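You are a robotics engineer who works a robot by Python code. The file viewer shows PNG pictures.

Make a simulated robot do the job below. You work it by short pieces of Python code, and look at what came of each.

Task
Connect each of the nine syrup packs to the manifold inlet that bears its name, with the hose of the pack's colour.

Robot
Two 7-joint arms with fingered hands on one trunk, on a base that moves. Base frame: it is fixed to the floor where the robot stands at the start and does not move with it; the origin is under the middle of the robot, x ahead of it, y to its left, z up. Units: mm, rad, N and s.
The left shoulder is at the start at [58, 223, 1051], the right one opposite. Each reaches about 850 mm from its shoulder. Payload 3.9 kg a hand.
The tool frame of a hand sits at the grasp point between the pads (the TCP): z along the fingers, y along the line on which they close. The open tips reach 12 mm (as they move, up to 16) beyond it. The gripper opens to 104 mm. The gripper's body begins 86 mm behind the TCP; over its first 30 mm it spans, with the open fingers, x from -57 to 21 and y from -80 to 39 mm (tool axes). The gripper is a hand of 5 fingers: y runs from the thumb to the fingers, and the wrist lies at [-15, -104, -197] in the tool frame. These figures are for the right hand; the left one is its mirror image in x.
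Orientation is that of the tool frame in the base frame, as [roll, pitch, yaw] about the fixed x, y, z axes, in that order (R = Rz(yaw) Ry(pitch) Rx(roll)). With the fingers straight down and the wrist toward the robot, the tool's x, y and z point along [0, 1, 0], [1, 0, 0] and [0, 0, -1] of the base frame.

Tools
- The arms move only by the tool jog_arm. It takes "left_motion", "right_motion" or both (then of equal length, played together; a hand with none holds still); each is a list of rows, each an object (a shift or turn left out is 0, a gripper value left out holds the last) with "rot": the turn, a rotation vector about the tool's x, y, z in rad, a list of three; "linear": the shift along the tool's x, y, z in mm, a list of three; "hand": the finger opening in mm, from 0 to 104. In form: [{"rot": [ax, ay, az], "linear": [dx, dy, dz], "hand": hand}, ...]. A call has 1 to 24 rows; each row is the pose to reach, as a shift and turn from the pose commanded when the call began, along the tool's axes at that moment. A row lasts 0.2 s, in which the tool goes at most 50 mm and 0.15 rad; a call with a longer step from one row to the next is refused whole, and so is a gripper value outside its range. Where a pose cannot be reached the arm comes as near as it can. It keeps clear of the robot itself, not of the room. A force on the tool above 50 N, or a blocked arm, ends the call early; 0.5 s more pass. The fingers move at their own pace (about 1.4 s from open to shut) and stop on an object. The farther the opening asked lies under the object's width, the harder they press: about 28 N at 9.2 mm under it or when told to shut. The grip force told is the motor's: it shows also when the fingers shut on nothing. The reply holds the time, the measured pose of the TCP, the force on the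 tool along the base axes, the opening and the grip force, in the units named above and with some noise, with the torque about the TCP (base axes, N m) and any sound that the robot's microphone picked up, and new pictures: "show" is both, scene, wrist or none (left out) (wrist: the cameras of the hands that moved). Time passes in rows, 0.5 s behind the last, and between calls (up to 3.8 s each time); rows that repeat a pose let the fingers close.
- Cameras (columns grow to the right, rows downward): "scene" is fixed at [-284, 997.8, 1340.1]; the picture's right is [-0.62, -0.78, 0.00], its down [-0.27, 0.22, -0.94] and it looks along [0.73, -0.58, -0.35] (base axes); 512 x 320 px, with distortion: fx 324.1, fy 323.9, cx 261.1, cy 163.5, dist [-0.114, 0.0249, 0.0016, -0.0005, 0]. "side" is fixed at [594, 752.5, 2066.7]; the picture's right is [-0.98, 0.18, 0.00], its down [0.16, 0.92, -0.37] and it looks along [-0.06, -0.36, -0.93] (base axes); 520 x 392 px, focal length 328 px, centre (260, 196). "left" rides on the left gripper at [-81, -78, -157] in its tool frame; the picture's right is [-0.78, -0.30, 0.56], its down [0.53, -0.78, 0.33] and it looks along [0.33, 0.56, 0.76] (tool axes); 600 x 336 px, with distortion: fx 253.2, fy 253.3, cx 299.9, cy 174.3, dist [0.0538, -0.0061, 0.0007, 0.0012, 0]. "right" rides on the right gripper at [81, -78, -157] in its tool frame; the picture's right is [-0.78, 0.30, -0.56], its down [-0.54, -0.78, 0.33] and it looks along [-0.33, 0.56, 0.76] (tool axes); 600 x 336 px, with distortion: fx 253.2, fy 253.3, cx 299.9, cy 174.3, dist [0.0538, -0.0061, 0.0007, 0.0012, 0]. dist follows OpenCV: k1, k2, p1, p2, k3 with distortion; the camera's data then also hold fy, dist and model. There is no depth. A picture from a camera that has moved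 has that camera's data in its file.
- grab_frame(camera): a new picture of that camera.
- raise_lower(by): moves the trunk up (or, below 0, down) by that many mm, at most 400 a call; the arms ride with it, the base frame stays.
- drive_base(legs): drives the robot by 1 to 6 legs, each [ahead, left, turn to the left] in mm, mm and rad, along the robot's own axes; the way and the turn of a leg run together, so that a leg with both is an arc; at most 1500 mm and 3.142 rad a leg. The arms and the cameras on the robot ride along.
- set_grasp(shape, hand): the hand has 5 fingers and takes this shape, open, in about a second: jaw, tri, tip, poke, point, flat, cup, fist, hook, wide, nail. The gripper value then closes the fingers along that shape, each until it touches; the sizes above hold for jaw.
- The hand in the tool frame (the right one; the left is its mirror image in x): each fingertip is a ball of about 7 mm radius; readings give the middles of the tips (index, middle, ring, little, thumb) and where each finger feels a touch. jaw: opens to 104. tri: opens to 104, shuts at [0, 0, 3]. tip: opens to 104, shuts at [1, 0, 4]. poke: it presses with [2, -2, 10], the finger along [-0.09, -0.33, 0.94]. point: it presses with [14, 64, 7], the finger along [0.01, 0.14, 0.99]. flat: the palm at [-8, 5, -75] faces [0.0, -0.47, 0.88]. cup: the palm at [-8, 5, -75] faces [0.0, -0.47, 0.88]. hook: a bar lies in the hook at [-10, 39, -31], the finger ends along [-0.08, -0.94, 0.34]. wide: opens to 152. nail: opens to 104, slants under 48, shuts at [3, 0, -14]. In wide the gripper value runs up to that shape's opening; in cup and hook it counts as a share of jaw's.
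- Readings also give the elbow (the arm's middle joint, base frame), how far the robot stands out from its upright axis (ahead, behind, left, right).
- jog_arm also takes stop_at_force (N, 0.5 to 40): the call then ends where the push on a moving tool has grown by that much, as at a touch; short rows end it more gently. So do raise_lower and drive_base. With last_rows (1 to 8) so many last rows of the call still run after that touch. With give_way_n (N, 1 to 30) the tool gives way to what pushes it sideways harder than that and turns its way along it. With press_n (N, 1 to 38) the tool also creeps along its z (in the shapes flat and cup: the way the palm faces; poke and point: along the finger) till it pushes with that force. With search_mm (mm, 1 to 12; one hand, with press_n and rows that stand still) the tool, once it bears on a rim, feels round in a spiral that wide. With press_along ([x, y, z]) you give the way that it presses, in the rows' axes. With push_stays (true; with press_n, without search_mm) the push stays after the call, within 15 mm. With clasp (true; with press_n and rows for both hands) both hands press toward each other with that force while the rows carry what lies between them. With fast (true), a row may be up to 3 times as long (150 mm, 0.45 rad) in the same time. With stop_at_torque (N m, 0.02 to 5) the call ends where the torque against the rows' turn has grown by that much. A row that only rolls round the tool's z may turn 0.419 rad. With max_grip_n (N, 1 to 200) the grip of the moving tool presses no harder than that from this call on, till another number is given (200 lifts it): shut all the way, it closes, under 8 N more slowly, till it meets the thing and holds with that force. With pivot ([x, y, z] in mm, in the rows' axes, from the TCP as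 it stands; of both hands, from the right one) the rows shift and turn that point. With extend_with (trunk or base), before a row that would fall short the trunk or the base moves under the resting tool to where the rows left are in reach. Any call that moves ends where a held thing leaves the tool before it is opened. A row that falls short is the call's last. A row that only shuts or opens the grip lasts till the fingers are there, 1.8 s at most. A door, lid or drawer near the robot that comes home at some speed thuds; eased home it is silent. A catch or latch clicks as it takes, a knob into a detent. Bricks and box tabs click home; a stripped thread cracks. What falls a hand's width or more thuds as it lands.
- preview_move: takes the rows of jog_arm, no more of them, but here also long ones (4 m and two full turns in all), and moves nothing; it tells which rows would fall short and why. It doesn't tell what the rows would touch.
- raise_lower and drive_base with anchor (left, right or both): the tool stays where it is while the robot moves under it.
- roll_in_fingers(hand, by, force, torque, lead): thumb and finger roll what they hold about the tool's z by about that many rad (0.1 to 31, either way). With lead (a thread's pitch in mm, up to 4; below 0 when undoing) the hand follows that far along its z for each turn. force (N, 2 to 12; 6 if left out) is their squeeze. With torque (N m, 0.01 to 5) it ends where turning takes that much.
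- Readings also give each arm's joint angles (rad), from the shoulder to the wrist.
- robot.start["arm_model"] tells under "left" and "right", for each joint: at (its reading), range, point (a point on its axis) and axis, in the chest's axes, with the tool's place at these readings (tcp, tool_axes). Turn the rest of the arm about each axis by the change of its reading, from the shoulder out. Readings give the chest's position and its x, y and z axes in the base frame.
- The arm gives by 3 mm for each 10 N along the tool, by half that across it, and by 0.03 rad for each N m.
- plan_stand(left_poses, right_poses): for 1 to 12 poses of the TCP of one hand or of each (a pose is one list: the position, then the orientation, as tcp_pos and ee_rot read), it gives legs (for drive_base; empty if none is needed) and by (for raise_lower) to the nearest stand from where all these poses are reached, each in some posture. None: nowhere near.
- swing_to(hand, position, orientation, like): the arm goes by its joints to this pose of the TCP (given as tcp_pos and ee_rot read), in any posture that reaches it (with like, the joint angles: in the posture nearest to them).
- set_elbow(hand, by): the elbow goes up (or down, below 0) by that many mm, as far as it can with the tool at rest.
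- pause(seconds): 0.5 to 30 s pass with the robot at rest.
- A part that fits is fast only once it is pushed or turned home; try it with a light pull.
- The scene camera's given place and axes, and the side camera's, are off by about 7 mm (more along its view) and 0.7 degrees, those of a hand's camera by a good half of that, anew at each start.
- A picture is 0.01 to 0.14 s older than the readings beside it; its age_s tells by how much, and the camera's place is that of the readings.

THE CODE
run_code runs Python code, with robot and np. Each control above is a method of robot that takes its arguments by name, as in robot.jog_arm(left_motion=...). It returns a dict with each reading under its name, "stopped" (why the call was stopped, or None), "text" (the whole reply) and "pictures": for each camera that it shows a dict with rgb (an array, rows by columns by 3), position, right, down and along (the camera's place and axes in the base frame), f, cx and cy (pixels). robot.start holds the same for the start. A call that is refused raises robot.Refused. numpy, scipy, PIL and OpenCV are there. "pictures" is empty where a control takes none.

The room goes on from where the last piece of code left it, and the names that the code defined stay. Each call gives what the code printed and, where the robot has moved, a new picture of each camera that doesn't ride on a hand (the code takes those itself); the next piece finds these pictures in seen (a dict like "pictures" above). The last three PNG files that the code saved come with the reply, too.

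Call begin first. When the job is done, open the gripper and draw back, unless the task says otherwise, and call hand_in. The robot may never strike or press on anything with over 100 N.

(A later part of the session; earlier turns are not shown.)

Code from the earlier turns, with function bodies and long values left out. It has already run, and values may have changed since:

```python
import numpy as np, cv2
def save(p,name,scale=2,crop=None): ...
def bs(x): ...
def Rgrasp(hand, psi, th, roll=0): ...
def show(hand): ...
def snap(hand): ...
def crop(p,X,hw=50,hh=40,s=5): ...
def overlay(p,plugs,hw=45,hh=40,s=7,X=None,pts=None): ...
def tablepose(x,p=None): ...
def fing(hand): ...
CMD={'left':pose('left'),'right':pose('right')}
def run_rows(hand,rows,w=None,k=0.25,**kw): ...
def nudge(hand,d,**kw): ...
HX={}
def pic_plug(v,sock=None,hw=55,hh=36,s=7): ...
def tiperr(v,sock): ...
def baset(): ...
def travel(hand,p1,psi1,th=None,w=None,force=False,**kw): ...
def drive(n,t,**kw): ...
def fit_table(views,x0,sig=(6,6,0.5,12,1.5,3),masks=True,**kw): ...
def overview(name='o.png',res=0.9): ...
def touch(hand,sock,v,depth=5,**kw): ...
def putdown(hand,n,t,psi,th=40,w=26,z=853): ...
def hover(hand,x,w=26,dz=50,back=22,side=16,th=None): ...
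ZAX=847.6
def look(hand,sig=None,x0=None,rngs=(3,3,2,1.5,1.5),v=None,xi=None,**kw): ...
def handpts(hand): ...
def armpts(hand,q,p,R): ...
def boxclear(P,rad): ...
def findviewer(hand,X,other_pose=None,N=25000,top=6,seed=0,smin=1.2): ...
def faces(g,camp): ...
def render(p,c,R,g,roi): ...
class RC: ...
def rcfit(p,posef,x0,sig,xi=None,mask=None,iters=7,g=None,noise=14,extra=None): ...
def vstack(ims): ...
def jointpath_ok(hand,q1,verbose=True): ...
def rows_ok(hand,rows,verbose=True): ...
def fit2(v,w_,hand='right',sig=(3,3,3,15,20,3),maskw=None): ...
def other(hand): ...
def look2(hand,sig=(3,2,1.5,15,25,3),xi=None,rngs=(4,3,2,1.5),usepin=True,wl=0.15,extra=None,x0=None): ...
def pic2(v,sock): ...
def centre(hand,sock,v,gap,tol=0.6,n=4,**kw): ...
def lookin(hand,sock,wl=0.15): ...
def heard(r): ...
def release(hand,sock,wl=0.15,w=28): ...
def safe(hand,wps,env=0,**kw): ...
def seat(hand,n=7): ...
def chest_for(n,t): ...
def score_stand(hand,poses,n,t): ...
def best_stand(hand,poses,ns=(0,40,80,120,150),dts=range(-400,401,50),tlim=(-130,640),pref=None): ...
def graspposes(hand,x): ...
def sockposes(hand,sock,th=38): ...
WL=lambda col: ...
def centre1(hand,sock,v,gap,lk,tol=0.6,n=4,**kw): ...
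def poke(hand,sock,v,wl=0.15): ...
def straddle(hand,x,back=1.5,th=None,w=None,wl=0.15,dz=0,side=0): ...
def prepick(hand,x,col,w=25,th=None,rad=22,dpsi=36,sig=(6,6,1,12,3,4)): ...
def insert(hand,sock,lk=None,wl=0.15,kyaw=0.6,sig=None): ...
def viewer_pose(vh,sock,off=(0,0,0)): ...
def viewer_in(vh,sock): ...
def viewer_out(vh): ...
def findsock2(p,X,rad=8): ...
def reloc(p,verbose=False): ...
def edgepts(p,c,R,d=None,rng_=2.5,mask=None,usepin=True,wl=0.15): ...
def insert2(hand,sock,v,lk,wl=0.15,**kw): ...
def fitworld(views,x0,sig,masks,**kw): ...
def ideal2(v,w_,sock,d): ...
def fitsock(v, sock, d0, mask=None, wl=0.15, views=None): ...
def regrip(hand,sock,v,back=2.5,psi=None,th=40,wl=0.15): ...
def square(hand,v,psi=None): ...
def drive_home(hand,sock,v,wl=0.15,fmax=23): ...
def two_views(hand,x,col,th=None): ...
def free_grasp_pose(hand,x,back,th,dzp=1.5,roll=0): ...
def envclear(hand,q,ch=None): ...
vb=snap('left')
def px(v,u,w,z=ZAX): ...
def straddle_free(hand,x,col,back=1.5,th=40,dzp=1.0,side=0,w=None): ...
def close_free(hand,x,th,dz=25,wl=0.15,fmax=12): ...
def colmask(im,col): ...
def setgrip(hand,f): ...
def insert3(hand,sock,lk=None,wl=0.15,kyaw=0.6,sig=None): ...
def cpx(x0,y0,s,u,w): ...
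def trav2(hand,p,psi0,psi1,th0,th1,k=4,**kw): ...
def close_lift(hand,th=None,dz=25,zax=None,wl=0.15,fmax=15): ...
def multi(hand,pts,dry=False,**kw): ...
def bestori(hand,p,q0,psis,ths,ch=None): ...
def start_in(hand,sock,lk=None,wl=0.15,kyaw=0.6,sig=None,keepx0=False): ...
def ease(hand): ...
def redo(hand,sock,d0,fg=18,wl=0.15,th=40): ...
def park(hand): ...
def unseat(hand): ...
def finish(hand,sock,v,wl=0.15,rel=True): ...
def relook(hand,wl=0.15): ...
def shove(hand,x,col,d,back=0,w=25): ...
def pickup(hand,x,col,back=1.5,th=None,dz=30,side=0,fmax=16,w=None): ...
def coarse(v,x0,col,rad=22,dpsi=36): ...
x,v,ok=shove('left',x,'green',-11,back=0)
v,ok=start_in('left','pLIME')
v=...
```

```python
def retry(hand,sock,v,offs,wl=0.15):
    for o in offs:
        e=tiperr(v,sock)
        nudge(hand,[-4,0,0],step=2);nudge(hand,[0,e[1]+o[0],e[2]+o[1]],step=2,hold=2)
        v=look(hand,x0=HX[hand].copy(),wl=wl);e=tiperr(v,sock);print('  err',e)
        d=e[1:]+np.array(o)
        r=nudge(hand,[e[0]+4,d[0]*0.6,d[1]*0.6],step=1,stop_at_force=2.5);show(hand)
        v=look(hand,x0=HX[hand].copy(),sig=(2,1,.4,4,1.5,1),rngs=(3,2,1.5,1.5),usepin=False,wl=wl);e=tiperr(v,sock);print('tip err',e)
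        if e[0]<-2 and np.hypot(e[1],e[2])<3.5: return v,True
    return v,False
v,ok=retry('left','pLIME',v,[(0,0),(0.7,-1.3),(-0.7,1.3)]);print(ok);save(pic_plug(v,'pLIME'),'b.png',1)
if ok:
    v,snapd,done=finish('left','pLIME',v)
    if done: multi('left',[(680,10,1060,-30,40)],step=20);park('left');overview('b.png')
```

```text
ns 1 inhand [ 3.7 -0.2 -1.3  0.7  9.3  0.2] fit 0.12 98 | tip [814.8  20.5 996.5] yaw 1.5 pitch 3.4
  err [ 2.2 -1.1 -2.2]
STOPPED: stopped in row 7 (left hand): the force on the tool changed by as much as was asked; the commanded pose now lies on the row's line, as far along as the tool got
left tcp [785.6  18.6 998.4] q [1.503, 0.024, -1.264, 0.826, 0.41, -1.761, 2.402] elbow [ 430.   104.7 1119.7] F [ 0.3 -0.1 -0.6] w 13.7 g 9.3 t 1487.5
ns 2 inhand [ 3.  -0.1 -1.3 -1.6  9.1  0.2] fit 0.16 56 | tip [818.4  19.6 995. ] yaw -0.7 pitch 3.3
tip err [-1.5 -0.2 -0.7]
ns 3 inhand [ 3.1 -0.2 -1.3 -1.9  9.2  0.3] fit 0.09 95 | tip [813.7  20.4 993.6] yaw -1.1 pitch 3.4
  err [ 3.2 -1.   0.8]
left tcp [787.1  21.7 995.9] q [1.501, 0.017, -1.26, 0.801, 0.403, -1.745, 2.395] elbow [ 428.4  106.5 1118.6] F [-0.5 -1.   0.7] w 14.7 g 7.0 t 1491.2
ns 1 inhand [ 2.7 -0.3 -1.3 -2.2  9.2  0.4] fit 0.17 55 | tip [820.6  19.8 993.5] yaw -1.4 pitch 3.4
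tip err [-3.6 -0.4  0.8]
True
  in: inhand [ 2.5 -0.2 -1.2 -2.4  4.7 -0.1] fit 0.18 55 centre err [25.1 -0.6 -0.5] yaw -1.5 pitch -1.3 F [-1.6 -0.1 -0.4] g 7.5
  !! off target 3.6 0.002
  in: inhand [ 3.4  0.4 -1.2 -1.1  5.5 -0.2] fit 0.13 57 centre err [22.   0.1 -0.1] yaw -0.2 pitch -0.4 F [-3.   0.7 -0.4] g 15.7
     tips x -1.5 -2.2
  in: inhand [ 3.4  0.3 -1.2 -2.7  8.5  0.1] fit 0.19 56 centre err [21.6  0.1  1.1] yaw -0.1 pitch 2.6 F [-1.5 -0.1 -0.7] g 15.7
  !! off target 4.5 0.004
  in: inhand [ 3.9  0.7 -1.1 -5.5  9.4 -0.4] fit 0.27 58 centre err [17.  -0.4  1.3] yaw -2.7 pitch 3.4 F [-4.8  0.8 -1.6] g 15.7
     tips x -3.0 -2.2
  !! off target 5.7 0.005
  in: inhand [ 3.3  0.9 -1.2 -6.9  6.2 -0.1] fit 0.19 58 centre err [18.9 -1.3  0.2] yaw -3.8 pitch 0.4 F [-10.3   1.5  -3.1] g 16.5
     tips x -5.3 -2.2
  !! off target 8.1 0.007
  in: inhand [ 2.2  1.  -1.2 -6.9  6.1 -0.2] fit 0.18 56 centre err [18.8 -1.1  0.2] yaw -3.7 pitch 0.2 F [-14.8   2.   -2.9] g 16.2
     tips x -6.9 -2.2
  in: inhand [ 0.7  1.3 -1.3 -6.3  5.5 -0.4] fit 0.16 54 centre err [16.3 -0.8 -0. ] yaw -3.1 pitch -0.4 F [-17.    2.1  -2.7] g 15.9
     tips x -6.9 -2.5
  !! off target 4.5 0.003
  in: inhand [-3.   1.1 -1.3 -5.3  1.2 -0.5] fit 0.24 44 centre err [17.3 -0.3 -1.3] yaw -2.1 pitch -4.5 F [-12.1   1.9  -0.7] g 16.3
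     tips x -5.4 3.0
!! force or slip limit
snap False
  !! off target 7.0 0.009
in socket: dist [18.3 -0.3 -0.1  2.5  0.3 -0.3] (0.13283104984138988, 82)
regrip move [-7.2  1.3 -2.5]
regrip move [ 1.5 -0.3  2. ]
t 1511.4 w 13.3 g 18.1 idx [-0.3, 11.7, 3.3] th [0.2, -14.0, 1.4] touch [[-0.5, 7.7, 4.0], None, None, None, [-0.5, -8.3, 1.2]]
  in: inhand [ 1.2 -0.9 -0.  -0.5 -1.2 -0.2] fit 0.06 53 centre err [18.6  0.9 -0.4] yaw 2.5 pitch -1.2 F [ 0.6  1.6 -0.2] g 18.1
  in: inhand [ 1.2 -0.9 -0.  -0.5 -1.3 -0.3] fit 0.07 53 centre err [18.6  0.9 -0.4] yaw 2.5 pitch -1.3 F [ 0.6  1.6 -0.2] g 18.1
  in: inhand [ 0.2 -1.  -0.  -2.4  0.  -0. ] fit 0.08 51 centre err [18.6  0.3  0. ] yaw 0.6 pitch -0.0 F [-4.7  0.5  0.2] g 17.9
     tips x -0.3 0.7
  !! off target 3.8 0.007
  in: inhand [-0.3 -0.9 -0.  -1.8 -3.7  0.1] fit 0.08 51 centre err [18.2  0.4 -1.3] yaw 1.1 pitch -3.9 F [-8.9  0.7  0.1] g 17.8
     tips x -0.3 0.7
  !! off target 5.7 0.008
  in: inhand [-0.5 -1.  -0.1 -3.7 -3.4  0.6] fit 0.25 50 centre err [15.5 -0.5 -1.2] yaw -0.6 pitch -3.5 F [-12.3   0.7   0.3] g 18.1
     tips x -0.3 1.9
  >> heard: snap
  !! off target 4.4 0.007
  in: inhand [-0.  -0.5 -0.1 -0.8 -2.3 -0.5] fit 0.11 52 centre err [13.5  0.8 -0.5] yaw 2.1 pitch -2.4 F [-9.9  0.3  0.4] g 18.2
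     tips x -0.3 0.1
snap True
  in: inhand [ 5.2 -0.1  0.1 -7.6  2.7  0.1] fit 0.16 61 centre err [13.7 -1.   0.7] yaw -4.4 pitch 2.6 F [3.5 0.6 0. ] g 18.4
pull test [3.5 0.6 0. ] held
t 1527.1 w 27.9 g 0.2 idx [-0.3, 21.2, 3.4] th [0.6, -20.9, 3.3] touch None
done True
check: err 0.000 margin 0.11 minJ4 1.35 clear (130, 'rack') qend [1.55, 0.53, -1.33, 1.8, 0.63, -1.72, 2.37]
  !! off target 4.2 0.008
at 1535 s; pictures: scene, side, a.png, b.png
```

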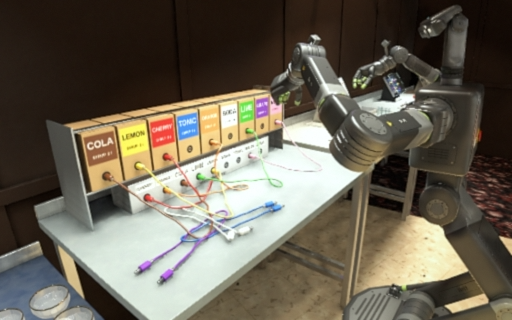

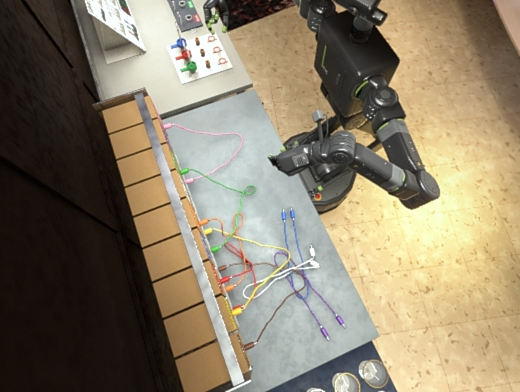

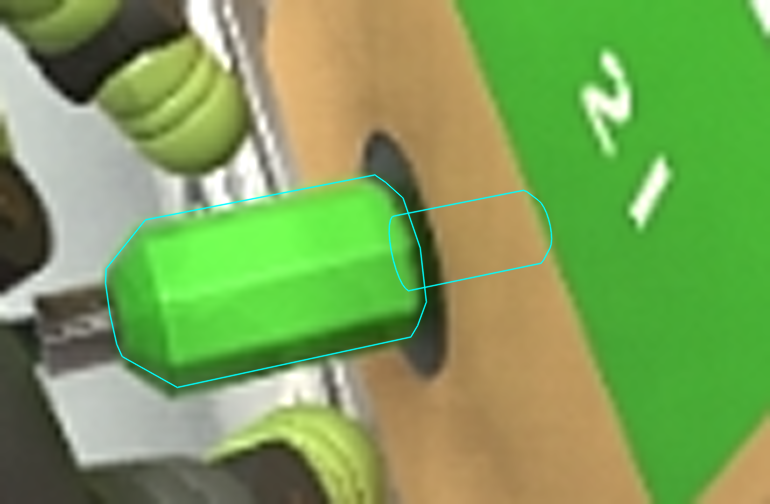

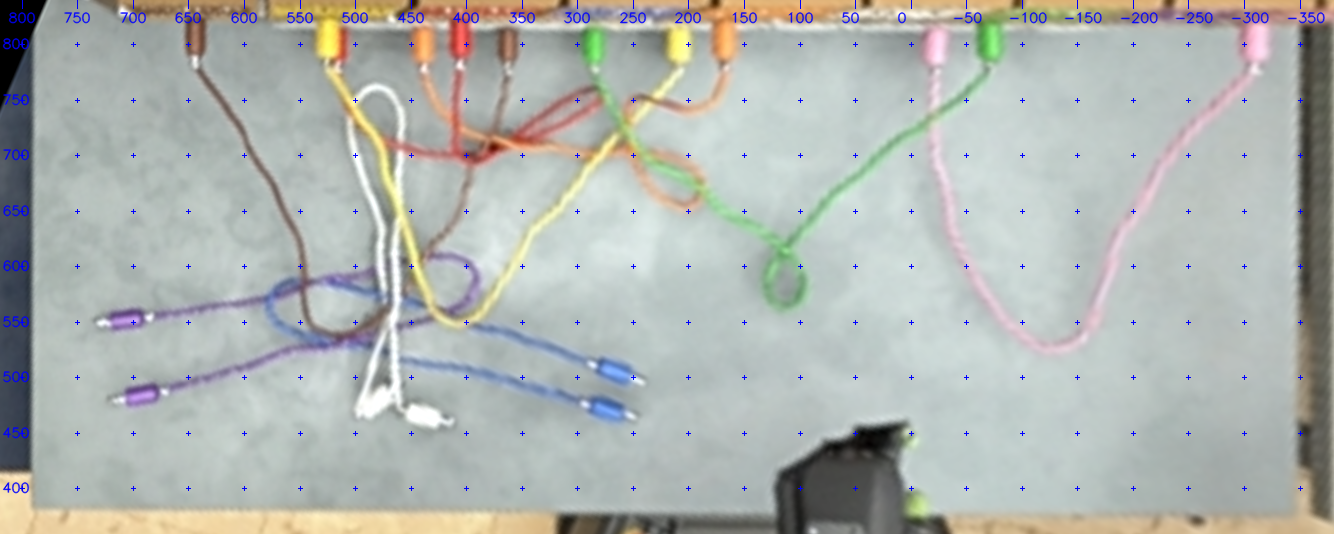

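```python
x=np.array([470,442,ZAX,-98,0,0.])
ps=graspposes('left',x)+[(bs([560,495,1100]),Rgrasp('left',-85,45)),(bs([650,520,1350]),Rgrasp('left',-80,65)),(bs([660,520,1600]),Rgrasp('left',-80,100))]
st=best_stand('left',ps);drive(*st)
v=reloc(hover('left',x,w=25,th=32));save(crop(v,bs(x[:3]),110,75,5)[0],'b.png',1)
x=coarse(v,x,'white');x,E=fit_table([v],x,sig=(6,6,1,12,3,4),wl=1.0);save(overlay(v,[tablepose(x)],80,60,6),'a.png',1)
```

```text
[(np.float64(0.42), 120, 585), (np.float64(0.4), 80, 535), (np.float64(0.28), 150, 185), (np.float64(0.37), 80, 485), (np.float64(0.28), 120, 235)]
base [121.3 589.9   0. ] -0.56
left tcp [459.4 466.8 903.3] q [1.276, 0.312, -1.595, 2.204, 0.463, -1.318, 2.005] elbow [ 449.9  891.6 1038.3] F [0.7 0.3 0.5] w 24.0 g 0.0 t 1544.1
coarse [   1.  470.  446. -106.]
plug [ 469.   446.8  847.9 -106.1   -1.3   -0.1] [ 0.1 89. ] sd [0.4 0.3 0.9 1.1 2.4 3.9]
at 1544 s; pictures: scene, side, b.png, a.png
```

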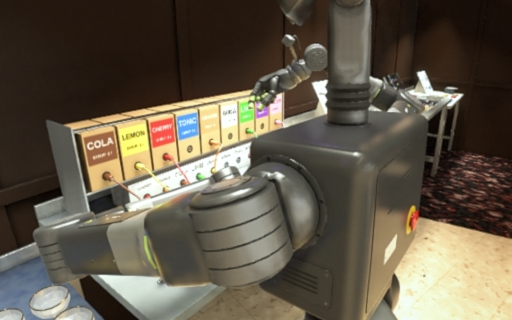

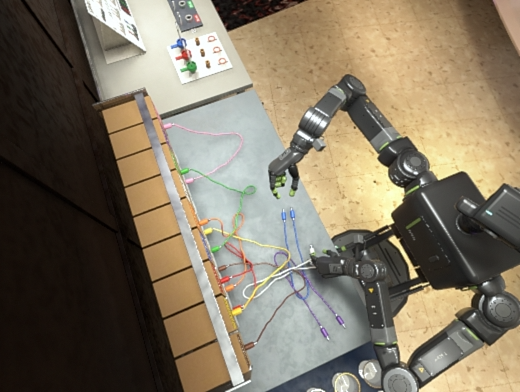

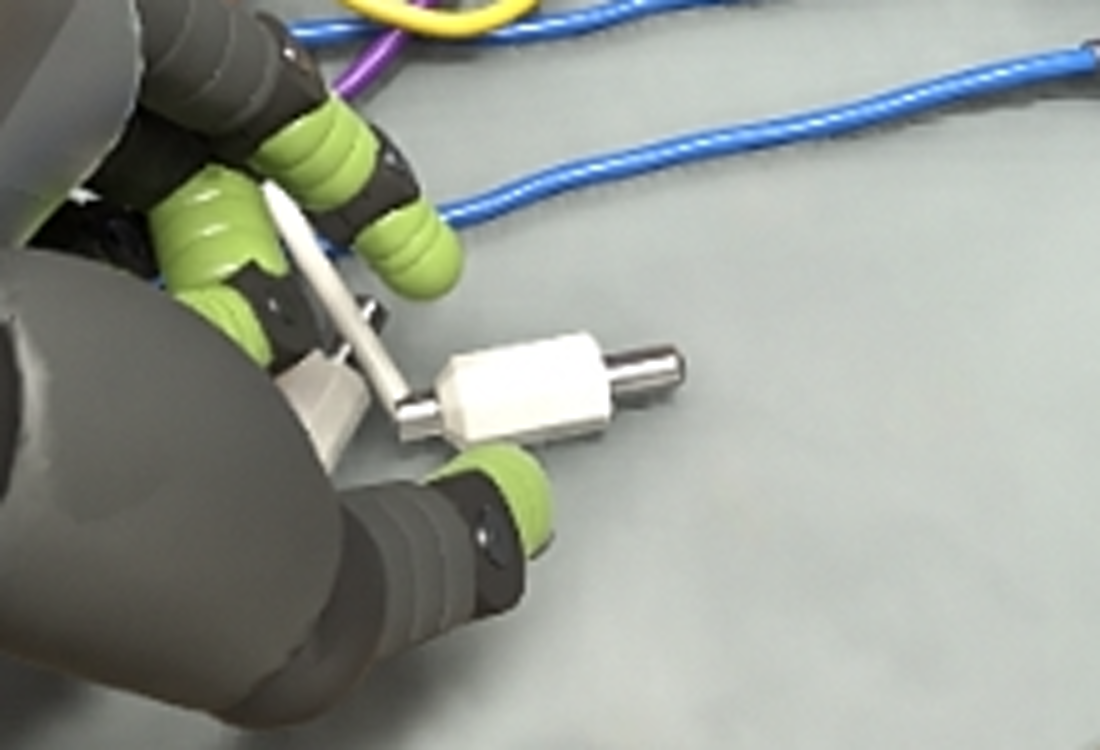

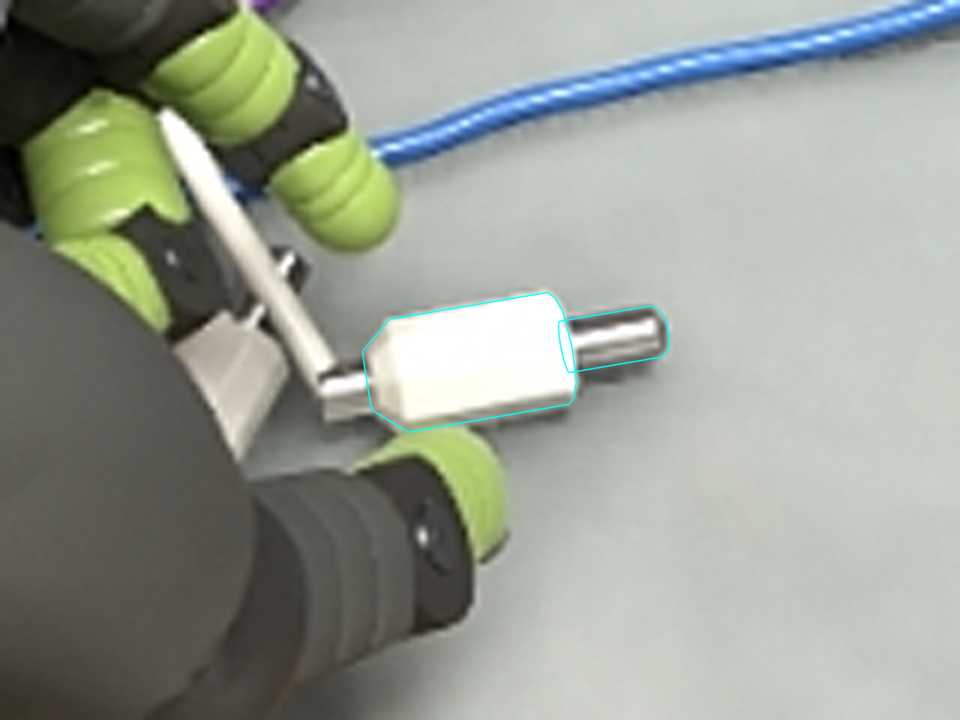

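```python
print(pickup('left',x,'white',th=33,back=0.5,dz=30))
```

```text
plug [ 468.4  446.5  847.8 -105.8   -2.1   -0.1] [  0.1 109. ] sd [0.1 0.2 0.3 0.8 1.6 2. ]
corr [ -0.7   0.4 -13.9]
left tcp [470.7 450.2 853.9] q [1.21, 0.326, -1.663, 2.047, 0.414, -1.047, 1.878] elbow [ 439.1  895.3 1022.7] F [ 0.5 -0.2 -0.1] w 24.0 g 0.0 t 1547.7
t 1547.7 w 24.0 g 0.0 idx [0.0, 18.2, 3.3] th [0.8, -20.8, 3.3] touch None
seat z 853.5 F [0.  0.2 1.1] [None, None, None, None, [4.9, -21.9, 12.1]]
t 1550.9 w 12.3 g 7.3 idx [-0.5, 11.7, 3.7] th [-0.9, -14.4, 2.8] touch [[-1.1, 6.7, 3.2], None, None, None, [-0.4, -9.8, 2.8]]
tool z 851.6667823545124 tcp z 852.7
ns 0 inhand [ 1.7 -0.7 -1.  -1.9  6.3 -0.1] fit 0.16 86 | tip [458.9 420.4 847.3] yaw -107.8 pitch -0.6
ns 0 inhand [ 1.6 -0.8 -0.9 -2.   6.4 -0. ] fit 0.16 85 | tip [458.8 420.5 847.5] yaw -107.9 pitch -0.5
t 1552.1 w 12.3 g 6.8 idx [-0.5, 11.7, 3.7] th [-0.9, -14.4, 2.8] touch [[-0.7, 6.9, 3.9], None, None, None, [-0.5, -8.4, 2.3]]
ns 0 inhand [ 1.6 -0.8 -0.8 -1.3  4.8 -0.1] fit 0.11 98 | tip [459.  419.3 875.5] yaw -107.2 pitch -2.1
True
at 1552 s; pictures: scene, side, a.png
```

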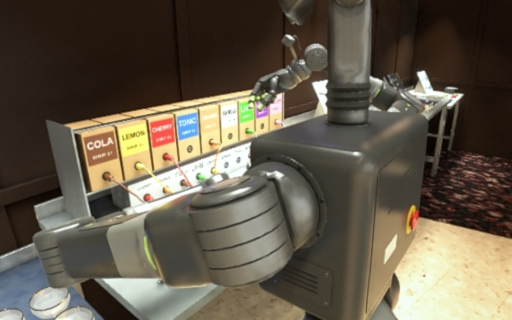

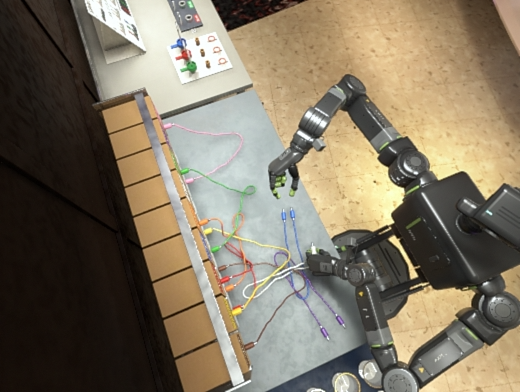

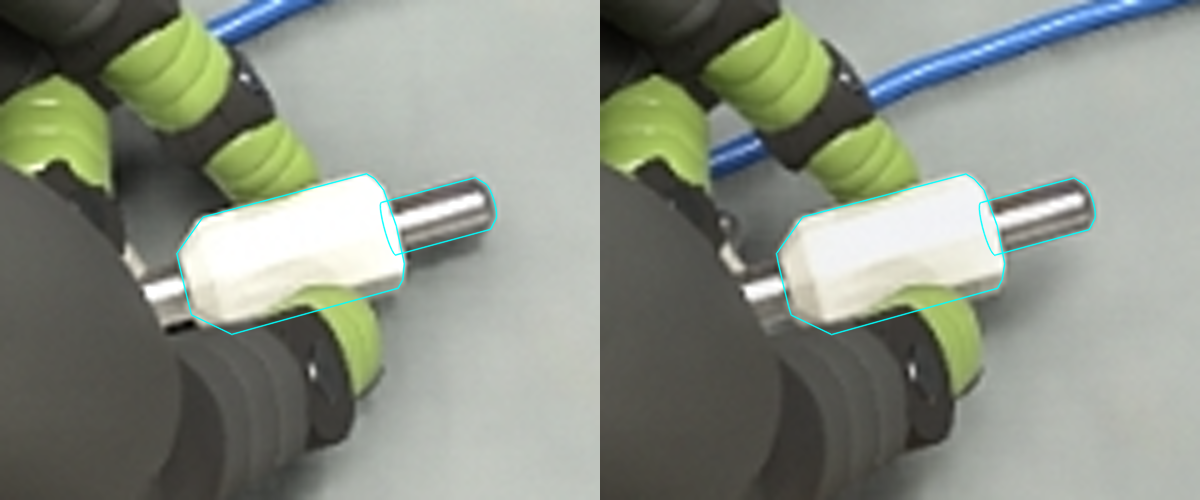

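```python
travel('right',bs([520,170,1170]),80)
multi('left',[(485,465,950,-105,38),(545,500,1080,-95,45),(620,525,1200,-88,52)],step=12,hold=1);fing('left');show('left');overview('a.png')
r=multi('left',[(660,530,1330,-82,65)],step=6,hold=1,stop_at_force=3);fing('left');show('left');overview('b.png')
```

```text
check: err 0.000 margin 0.35 minJ4 1.85 clear (134, 'glass') qend [1.7, 0.52, -1.15, 1.85, 1.17, -1.1, 1.77]
t 1561.6 w 12.8 g 7.4 idx [-0.5, 11.7, 3.7] th [-2.7, -14.5, 3.1] touch [[-0.5, 7.1, 4.2], None, None, None, [-2.1, -8.9, 3.4]]
left tcp [ 620.1  524.4 1200.5] q [1.709, 0.506, -1.154, 1.843, 1.161, -1.115, 1.78] elbow [ 444.4  954.7 1182.6] F [-0.5  0.4 -0.2] w 12.8 g 7.4 t 1561.6
check: err 0.000 margin 0.72 minJ4 1.60 clear (263, 'glass') qend [1.83, 0.44, -1.03, 1.6, 1.22, -1.09, 1.82]
t 1569.1 w 10.9 g 15.8 idx [-2.7, 11.7, 4.3] th [-0.2, -14.3, 3.5] touch [[-3.0, 8.2, 3.5], None, None, None, [-2.0, -8.3, 3.2]]
left tcp [ 661.2  530.8 1329.8] q [1.834, 0.436, -1.04, 1.595, 1.218, -1.087, 1.812] elbow [ 443.2  932.9 1227.5] F [-0.3  0.3 -0.3] w 10.9 g 15.8 t 1569.1
at 1569 s; pictures: scene, side, a.png, b.png
```

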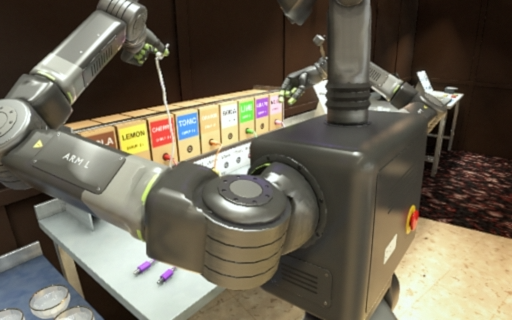

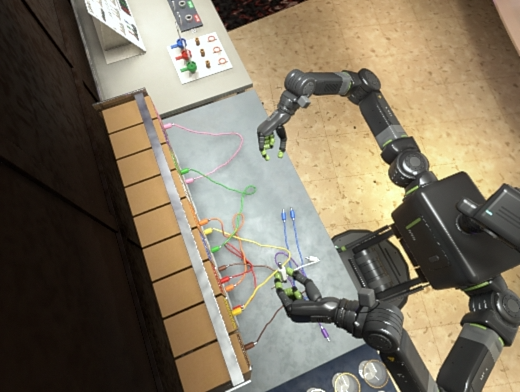

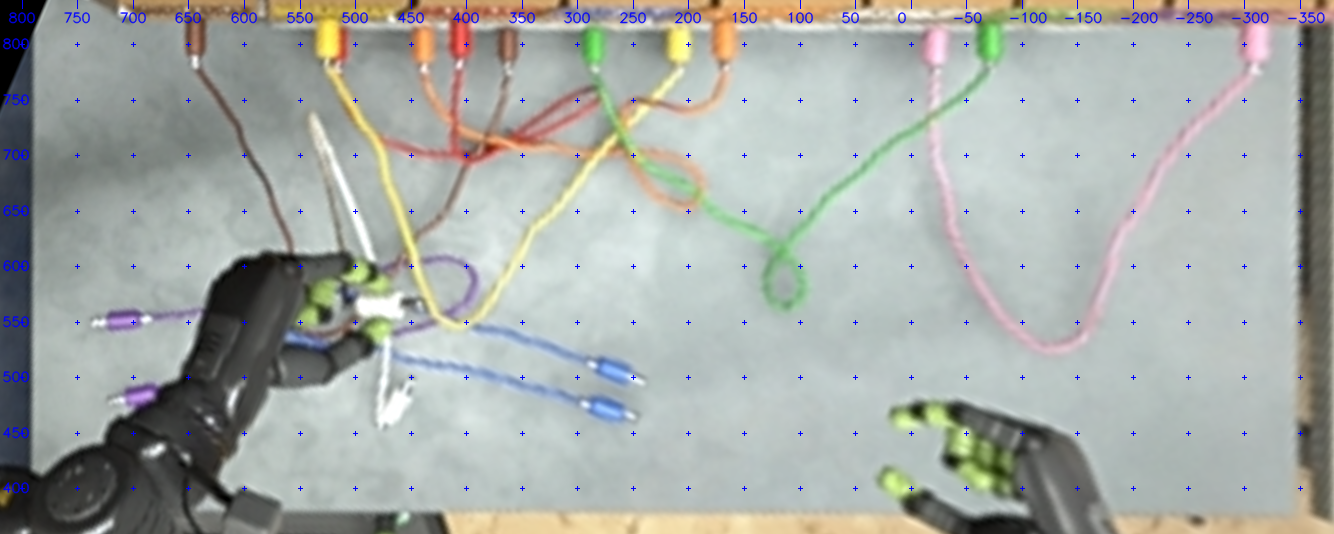

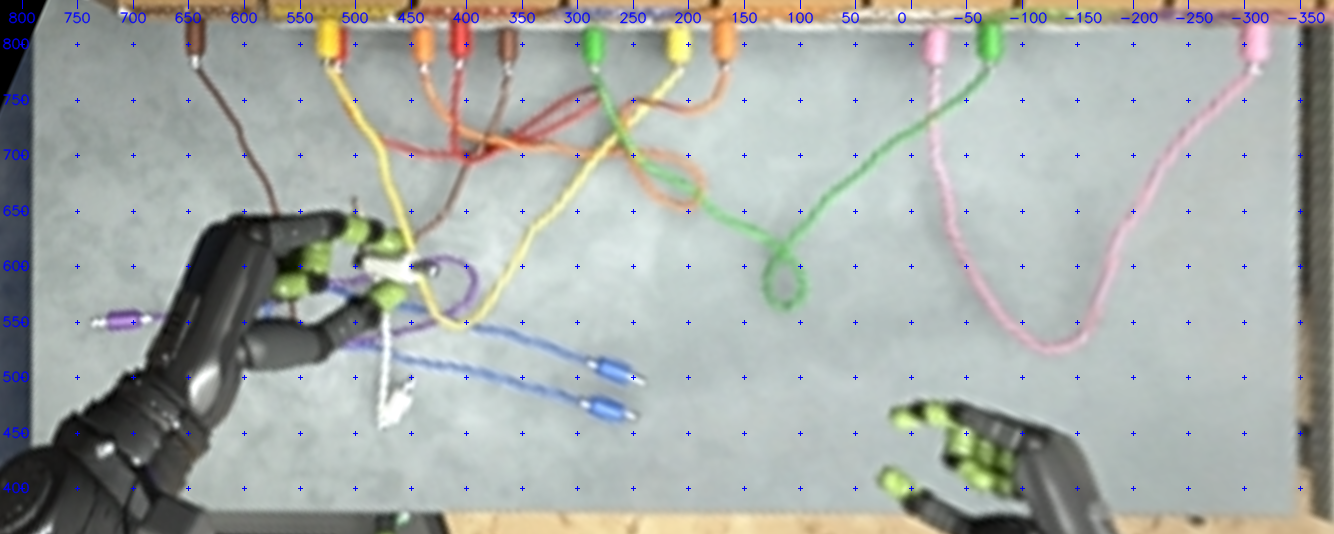

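```python
r=multi('left',[(720,535,1440,-80,80)],step=6,hold=1,stop_at_force=3);fing('left');show('left');overview('a.png')
save(snap('right'),'b.png',2)
```

```text
check: err 0.000 margin 0.71 minJ4 1.22 clear (282, 'glass') qend [1.91, 0.31, -0.94, 1.22, 1.25, -0.93, 1.73]
t 1574.6 w 11.0 g 16.3 idx [-2.7, 11.7, 4.3] th [-3.7, -13.6, 2.5] touch [[-3.0, 7.7, 4.5], None, None, None, [-3.2, -8.7, 3.2]]
left tcp [ 718.5  535.1 1439.9] q [1.897, 0.302, -0.939, 1.225, 1.246, -0.932, 1.73] elbow [ 453.1  893.4 1253.8] F [-0.2 -0.2 -0.7] w 11.0 g 16.3 t 1574.6
at 1575 s; pictures: scene, side, a.png, b.png
```

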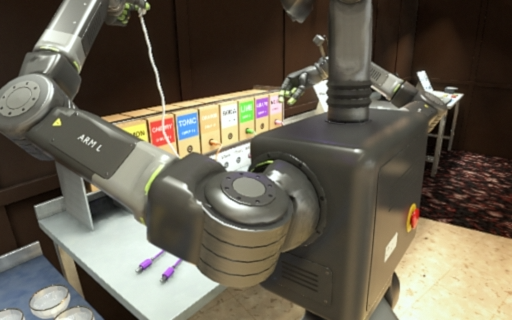

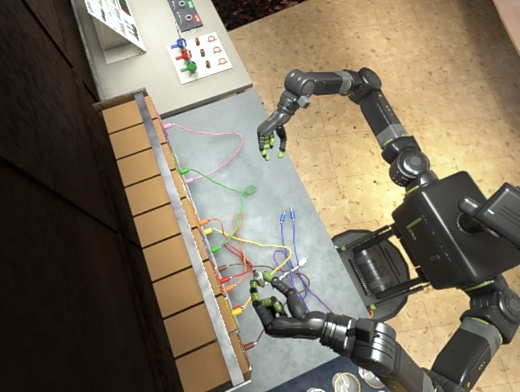

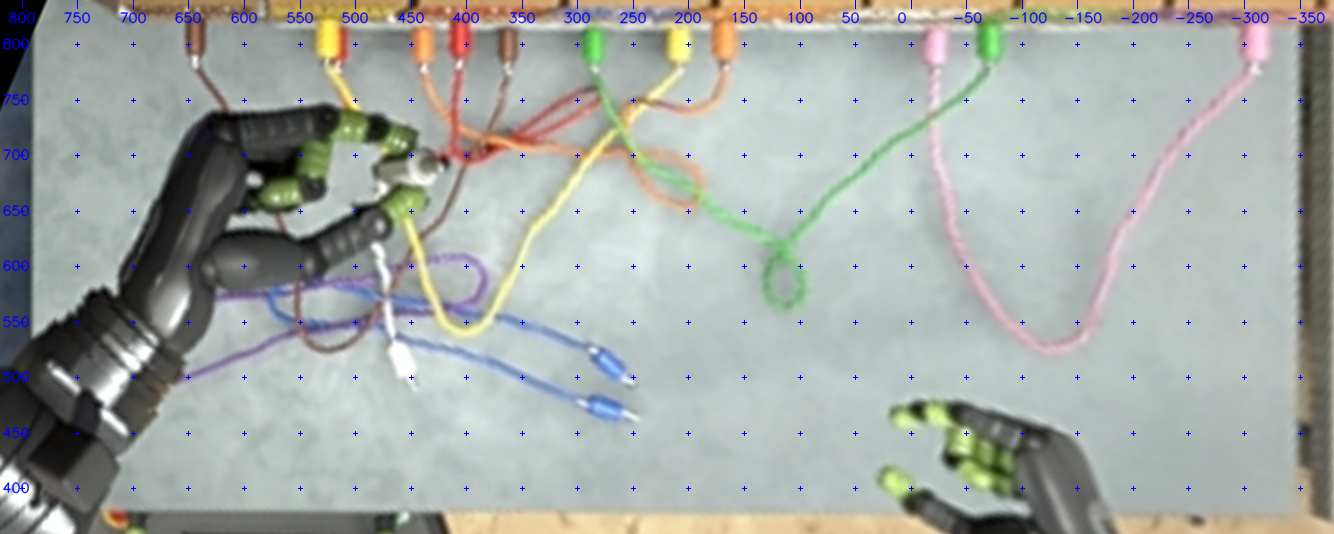

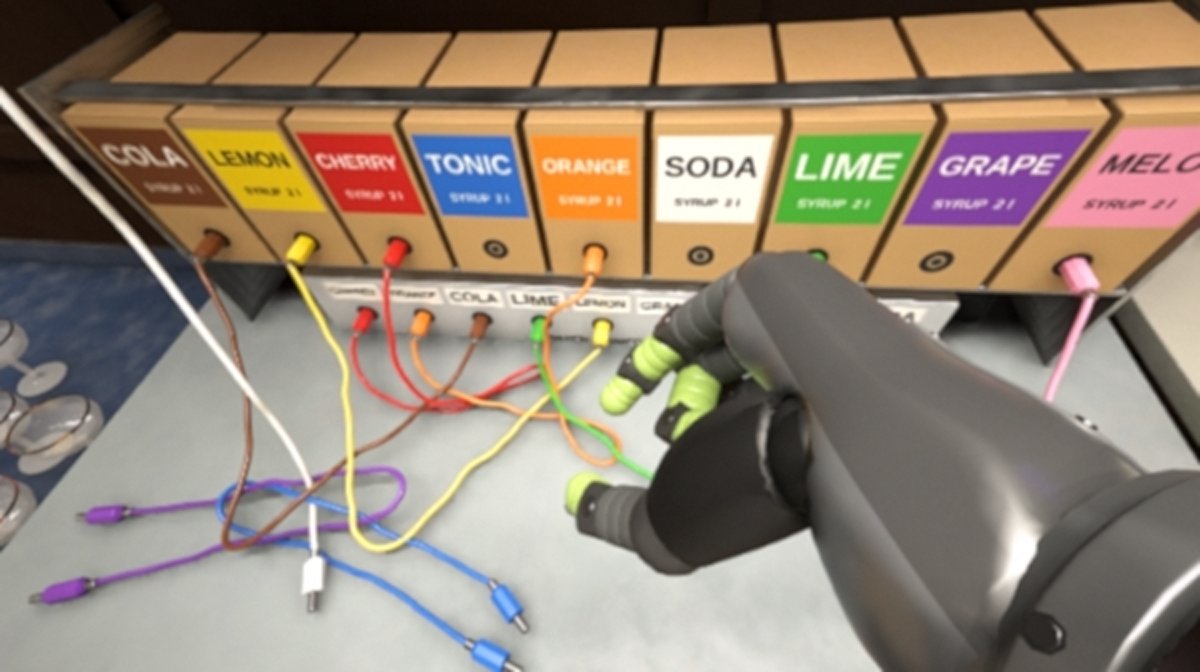

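```python
r=multi('left',[(740,535,1500,-80,88)],step=5,hold=1,stop_at_force=3);fing('left');show('left');save(snap('right'),'a.png',2)
r=multi('left',[(700,535,1570,-80,95)],step=5,hold=2,stop_at_force=3);fing('left');show('left');save(snap('right'),'b.png',2)
```

```text
check: err 0.000 margin 0.62 minJ4 1.01 clear (299, 'glass') qend [1.95, 0.22, -0.88, 1.01, 1.29, -0.84, 1.66]
t 1577.7 w 11.6 g 15.9 idx [-4.5, 10.9, 4.2] th [-2.6, -13.7, 3.9] touch [[-4.4, 7.2, 3.8], None, None, None, [-3.0, -8.8, 2.8]]
left tcp [ 741.6  535.4 1500.9] q [1.951, 0.201, -0.862, 0.995, 1.279, -0.846, 1.655] elbow [ 454.2  861.  1272.4] F [ 0.1  0.5 -1.2] w 11.6 g 15.9 t 1577.7
check: err 0.000 margin 0.60 minJ4 1.01 clear (309, 'glass') qend [2.04, 0.2, -0.83, 1.01, 1.24, -0.85, 1.81]
t 1582.5 w 11.7 g 16.1 idx [-2.8, 11.0, 3.9] th [-2.4, -14.3, 3.4] touch [[-3.2, 7.8, 3.5], None, None, None, [-3.1, -9.0, 2.1]]
left tcp [ 700.5  535.5 1569.4] q [2.053, 0.19, -0.843, 0.997, 1.25, -0.846, 1.806] elbow [ 435.6  859.1 1304. ] F [ 0.5  0.4 -1.9] w 11.7 g 16.1 t 1582.5
at 1583 s; pictures: scene, side, a.png, b.png
```

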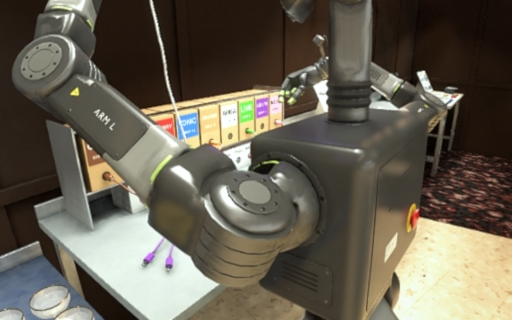

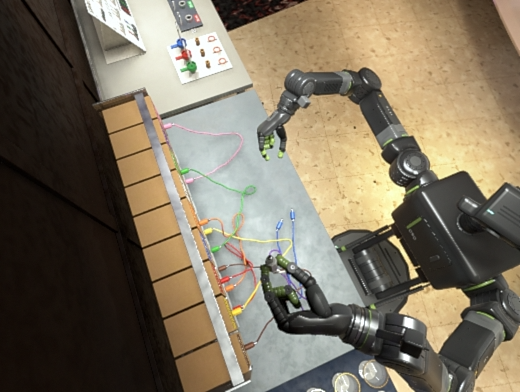

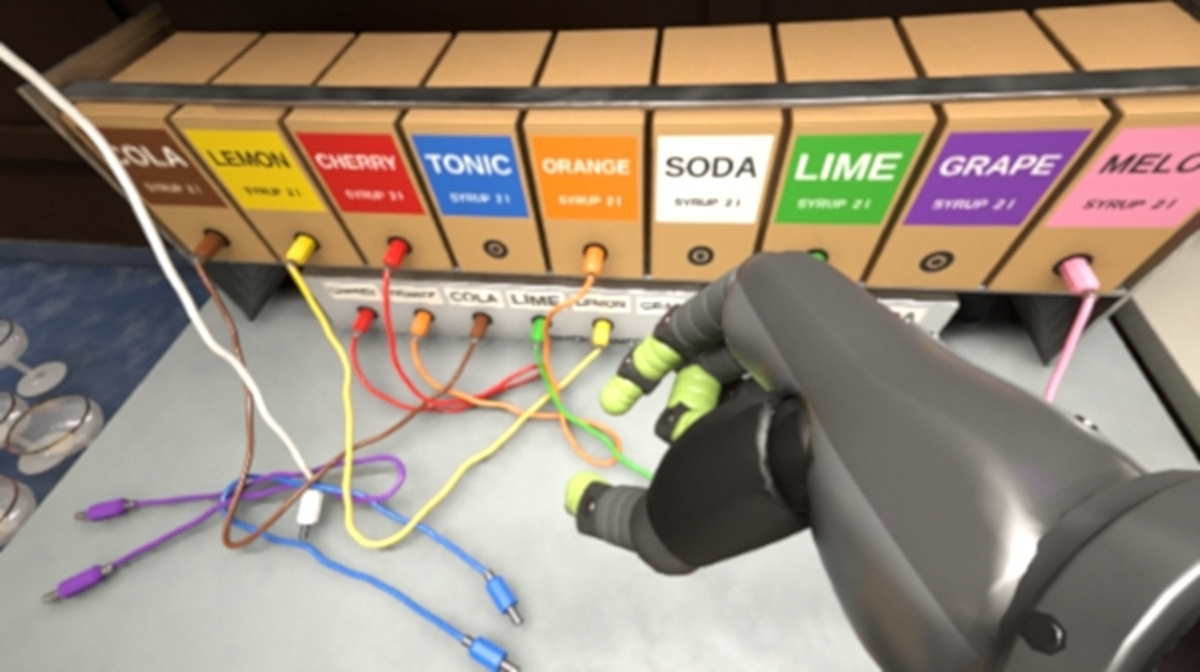

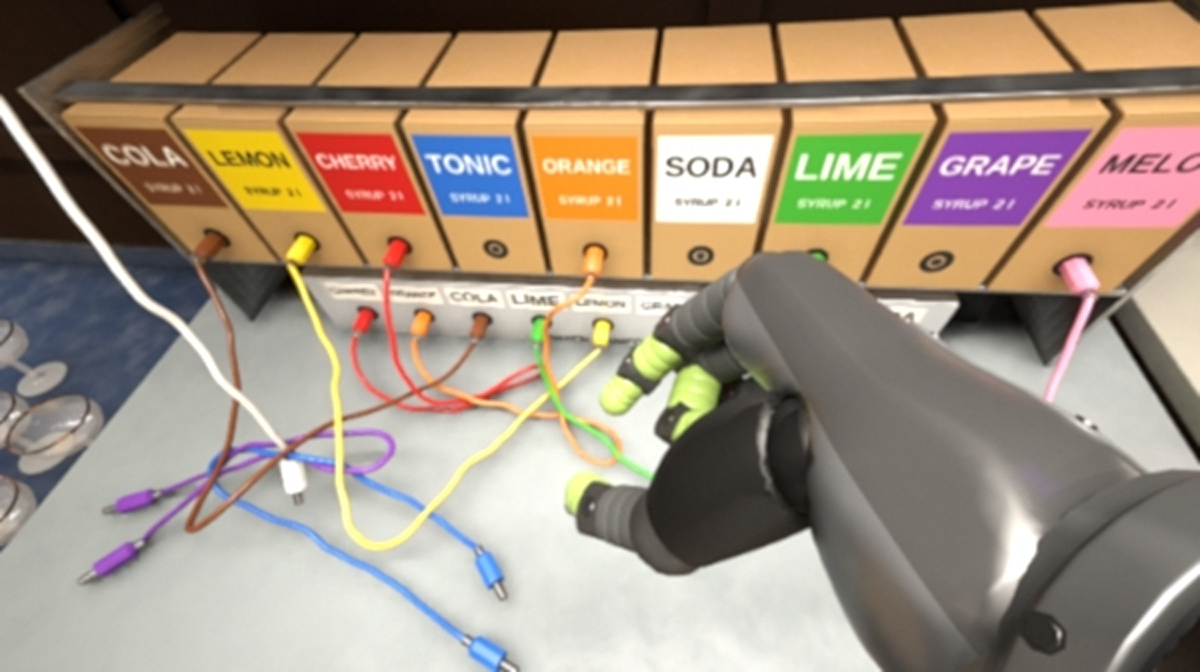

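```python
r=multi('left',[(770,540,1555,-80,95)],step=8,hold=2,stop_at_force=4);show('left');save(snap('right'),'a.png',2)
p,R=CMD['left'];rows=[]
for i in range(4): rows+=[(p+[0,0,-22],R),(p+[0,0,8],R)]
rows+=[(p,R),(p,R)]
r=run_rows('left',rows,k=0);fing('left');show('left');save(snap('right'),'b.png',2)
```

```text
check: err 0.000 margin 0.46 minJ4 0.60 clear (319, 'glass') qend [2.06, 0.06, -0.78, 0.6, 1.41, -0.76, 1.42]
left tcp [ 769.1  540.8 1554.7] q [2.066, 0.044, -0.749, 0.586, 1.389, -0.773, 1.41] elbow [ 439.5  808.9 1311.2] F [-0.3 -0.2 -2. ] w 11.7 g 16.1 t 1586.8
t 1589.3 w 11.7 g 16.1 idx [-2.8, 11.0, 3.9] th [-3.7, -14.4, 3.1] touch [[-2.9, 7.2, 4.1], None, None, None, [-4.4, -10.7, 2.3]]
left tcp [ 769.5  542.  1554.2] q [2.089, 0.047, -0.785, 0.574, 1.426, -0.761, 1.41] elbow [ 436.5  812.1 1311. ] F [-1.1 -0.  -0.7] w 11.7 g 16.1 t 1589.3
at 1590 s; pictures: scene, side, a.png, b.png
```

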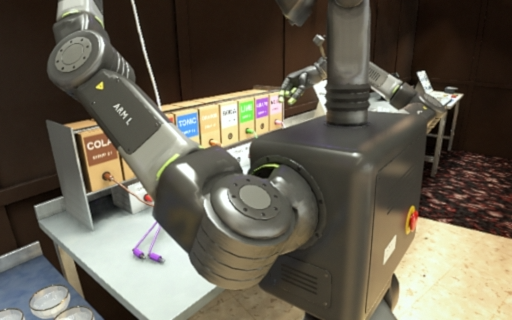

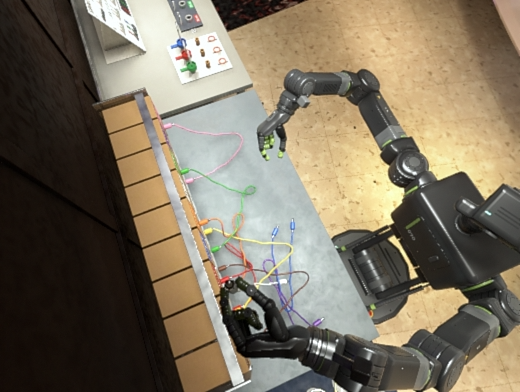

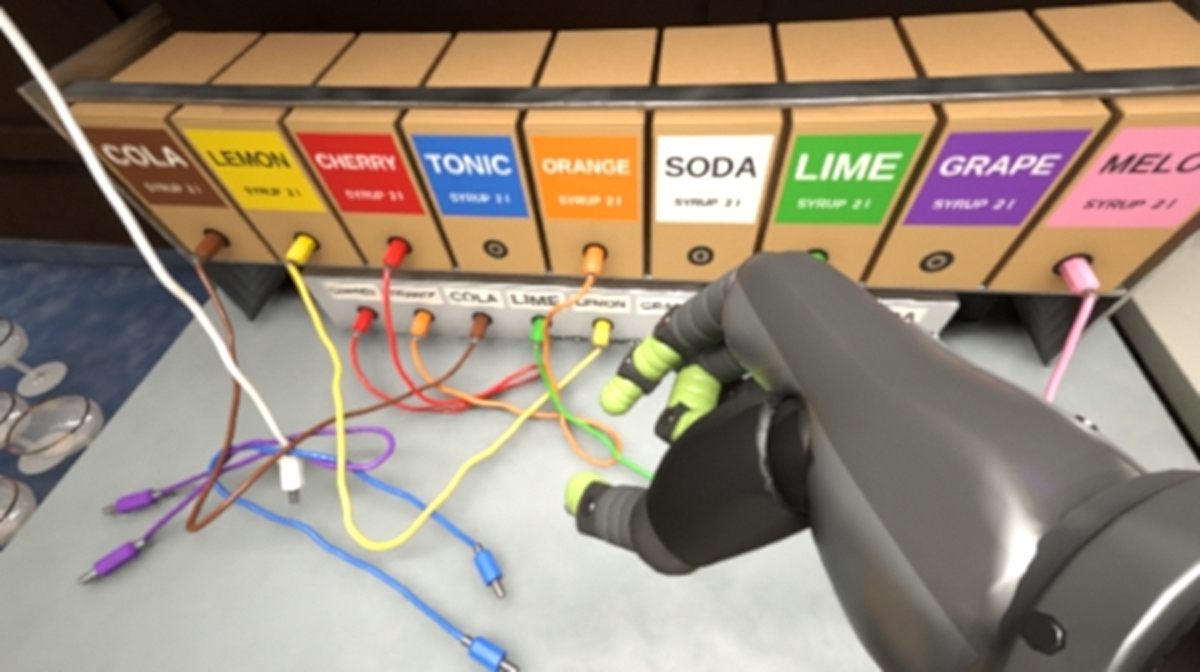

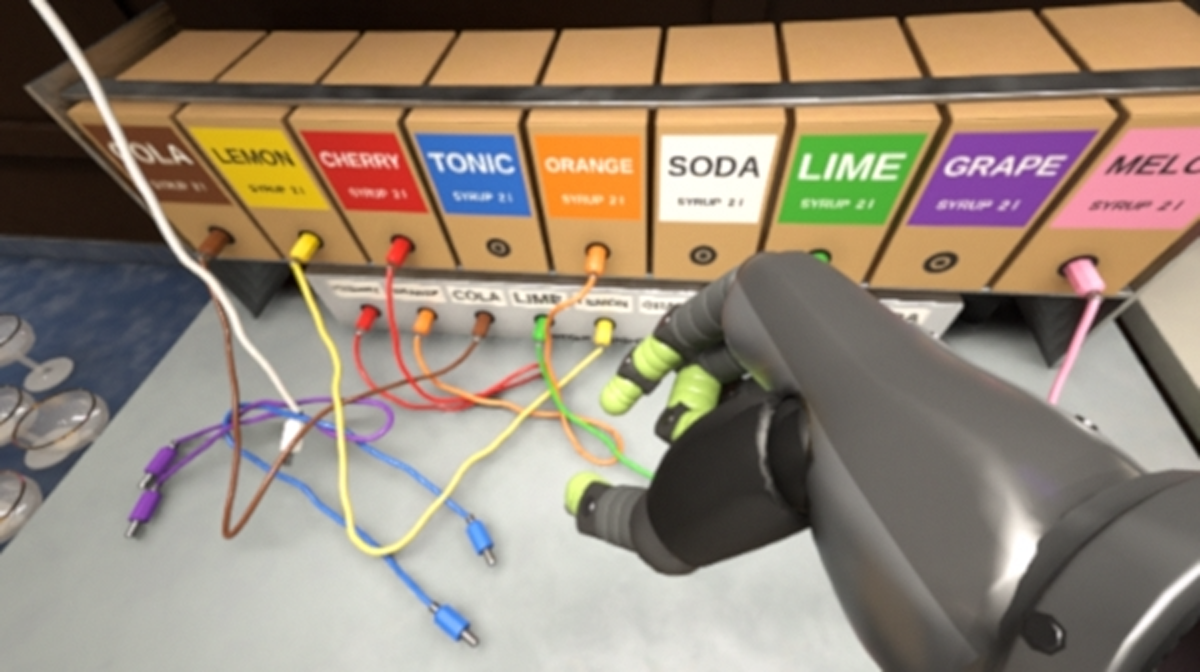

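```python
r=multi('left',[(640,540,1565,-80,95),(540,530,1550,-85,95)],step=8,hold=2,stop_at_force=4);show('left')
multi('right',[(480,330,1000,85,35)],step=25,hold=2);show('right')
va=reloc(snap('right'));save(va,'a.png',2)
multi('right',[(430,400,960,75,35)],step=25,hold=2)
vb=reloc(snap('right'));save(vb,'b.png',2)
```

```text
check: err 0.000 margin 0.55 minJ4 0.82 clear (313, 'glass') qend [2.08, 0.41, -0.85, 1.62, 1.18, -1.01, 2.29]
left tcp [ 539.7  529.3 1549.4] q [2.058, 0.398, -0.838, 1.628, 1.157, -1.021, 2.293] elbow [ 425.1  924.3 1296.6] F [ 0.3 -0.9 -0.7] w 11.8 g 16.0 t 1605.0
check: err 0.000 margin 0.11 minJ4 1.91 clear (227, 'table') qend [1.34, 1.7, -1.31, 2.4, 1.42, -0.68, 1.07]
right tcp [ 481.1  331.5 1000.8] q [1.351, 1.703, -1.307, 2.4, 1.438, -0.689, 1.059] elbow [ 118.3   43.6 1164.9] F [ 0.  -0.3 -0.1] w 26.6 g 0.1 t 1608.0
check: err 0.208 margin 0.03 minJ4 2.48 clear (180, 'table') qend [1.48, 1.54, -1.63, 2.48, 0.96, -0.73, 1.59]
Traceback (most recent call last):
  File "code204", line 4, in <module>
    multi('right',[(430,400,960,75,35)],step=25,hold=2)
    ~~~~~^^^^^^^^^^^^^^^^^^^^^^^^^^^^^^^^^^^^^^^^^^^^^^
  File "code136", line 5, in multi
    if not ok: raise RuntimeError('check')
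               ^^^^^^^^^^^^^^^^^^^^^^^^^^^
RuntimeError: check
at 1608 s; pictures: scene, side, a.png
```

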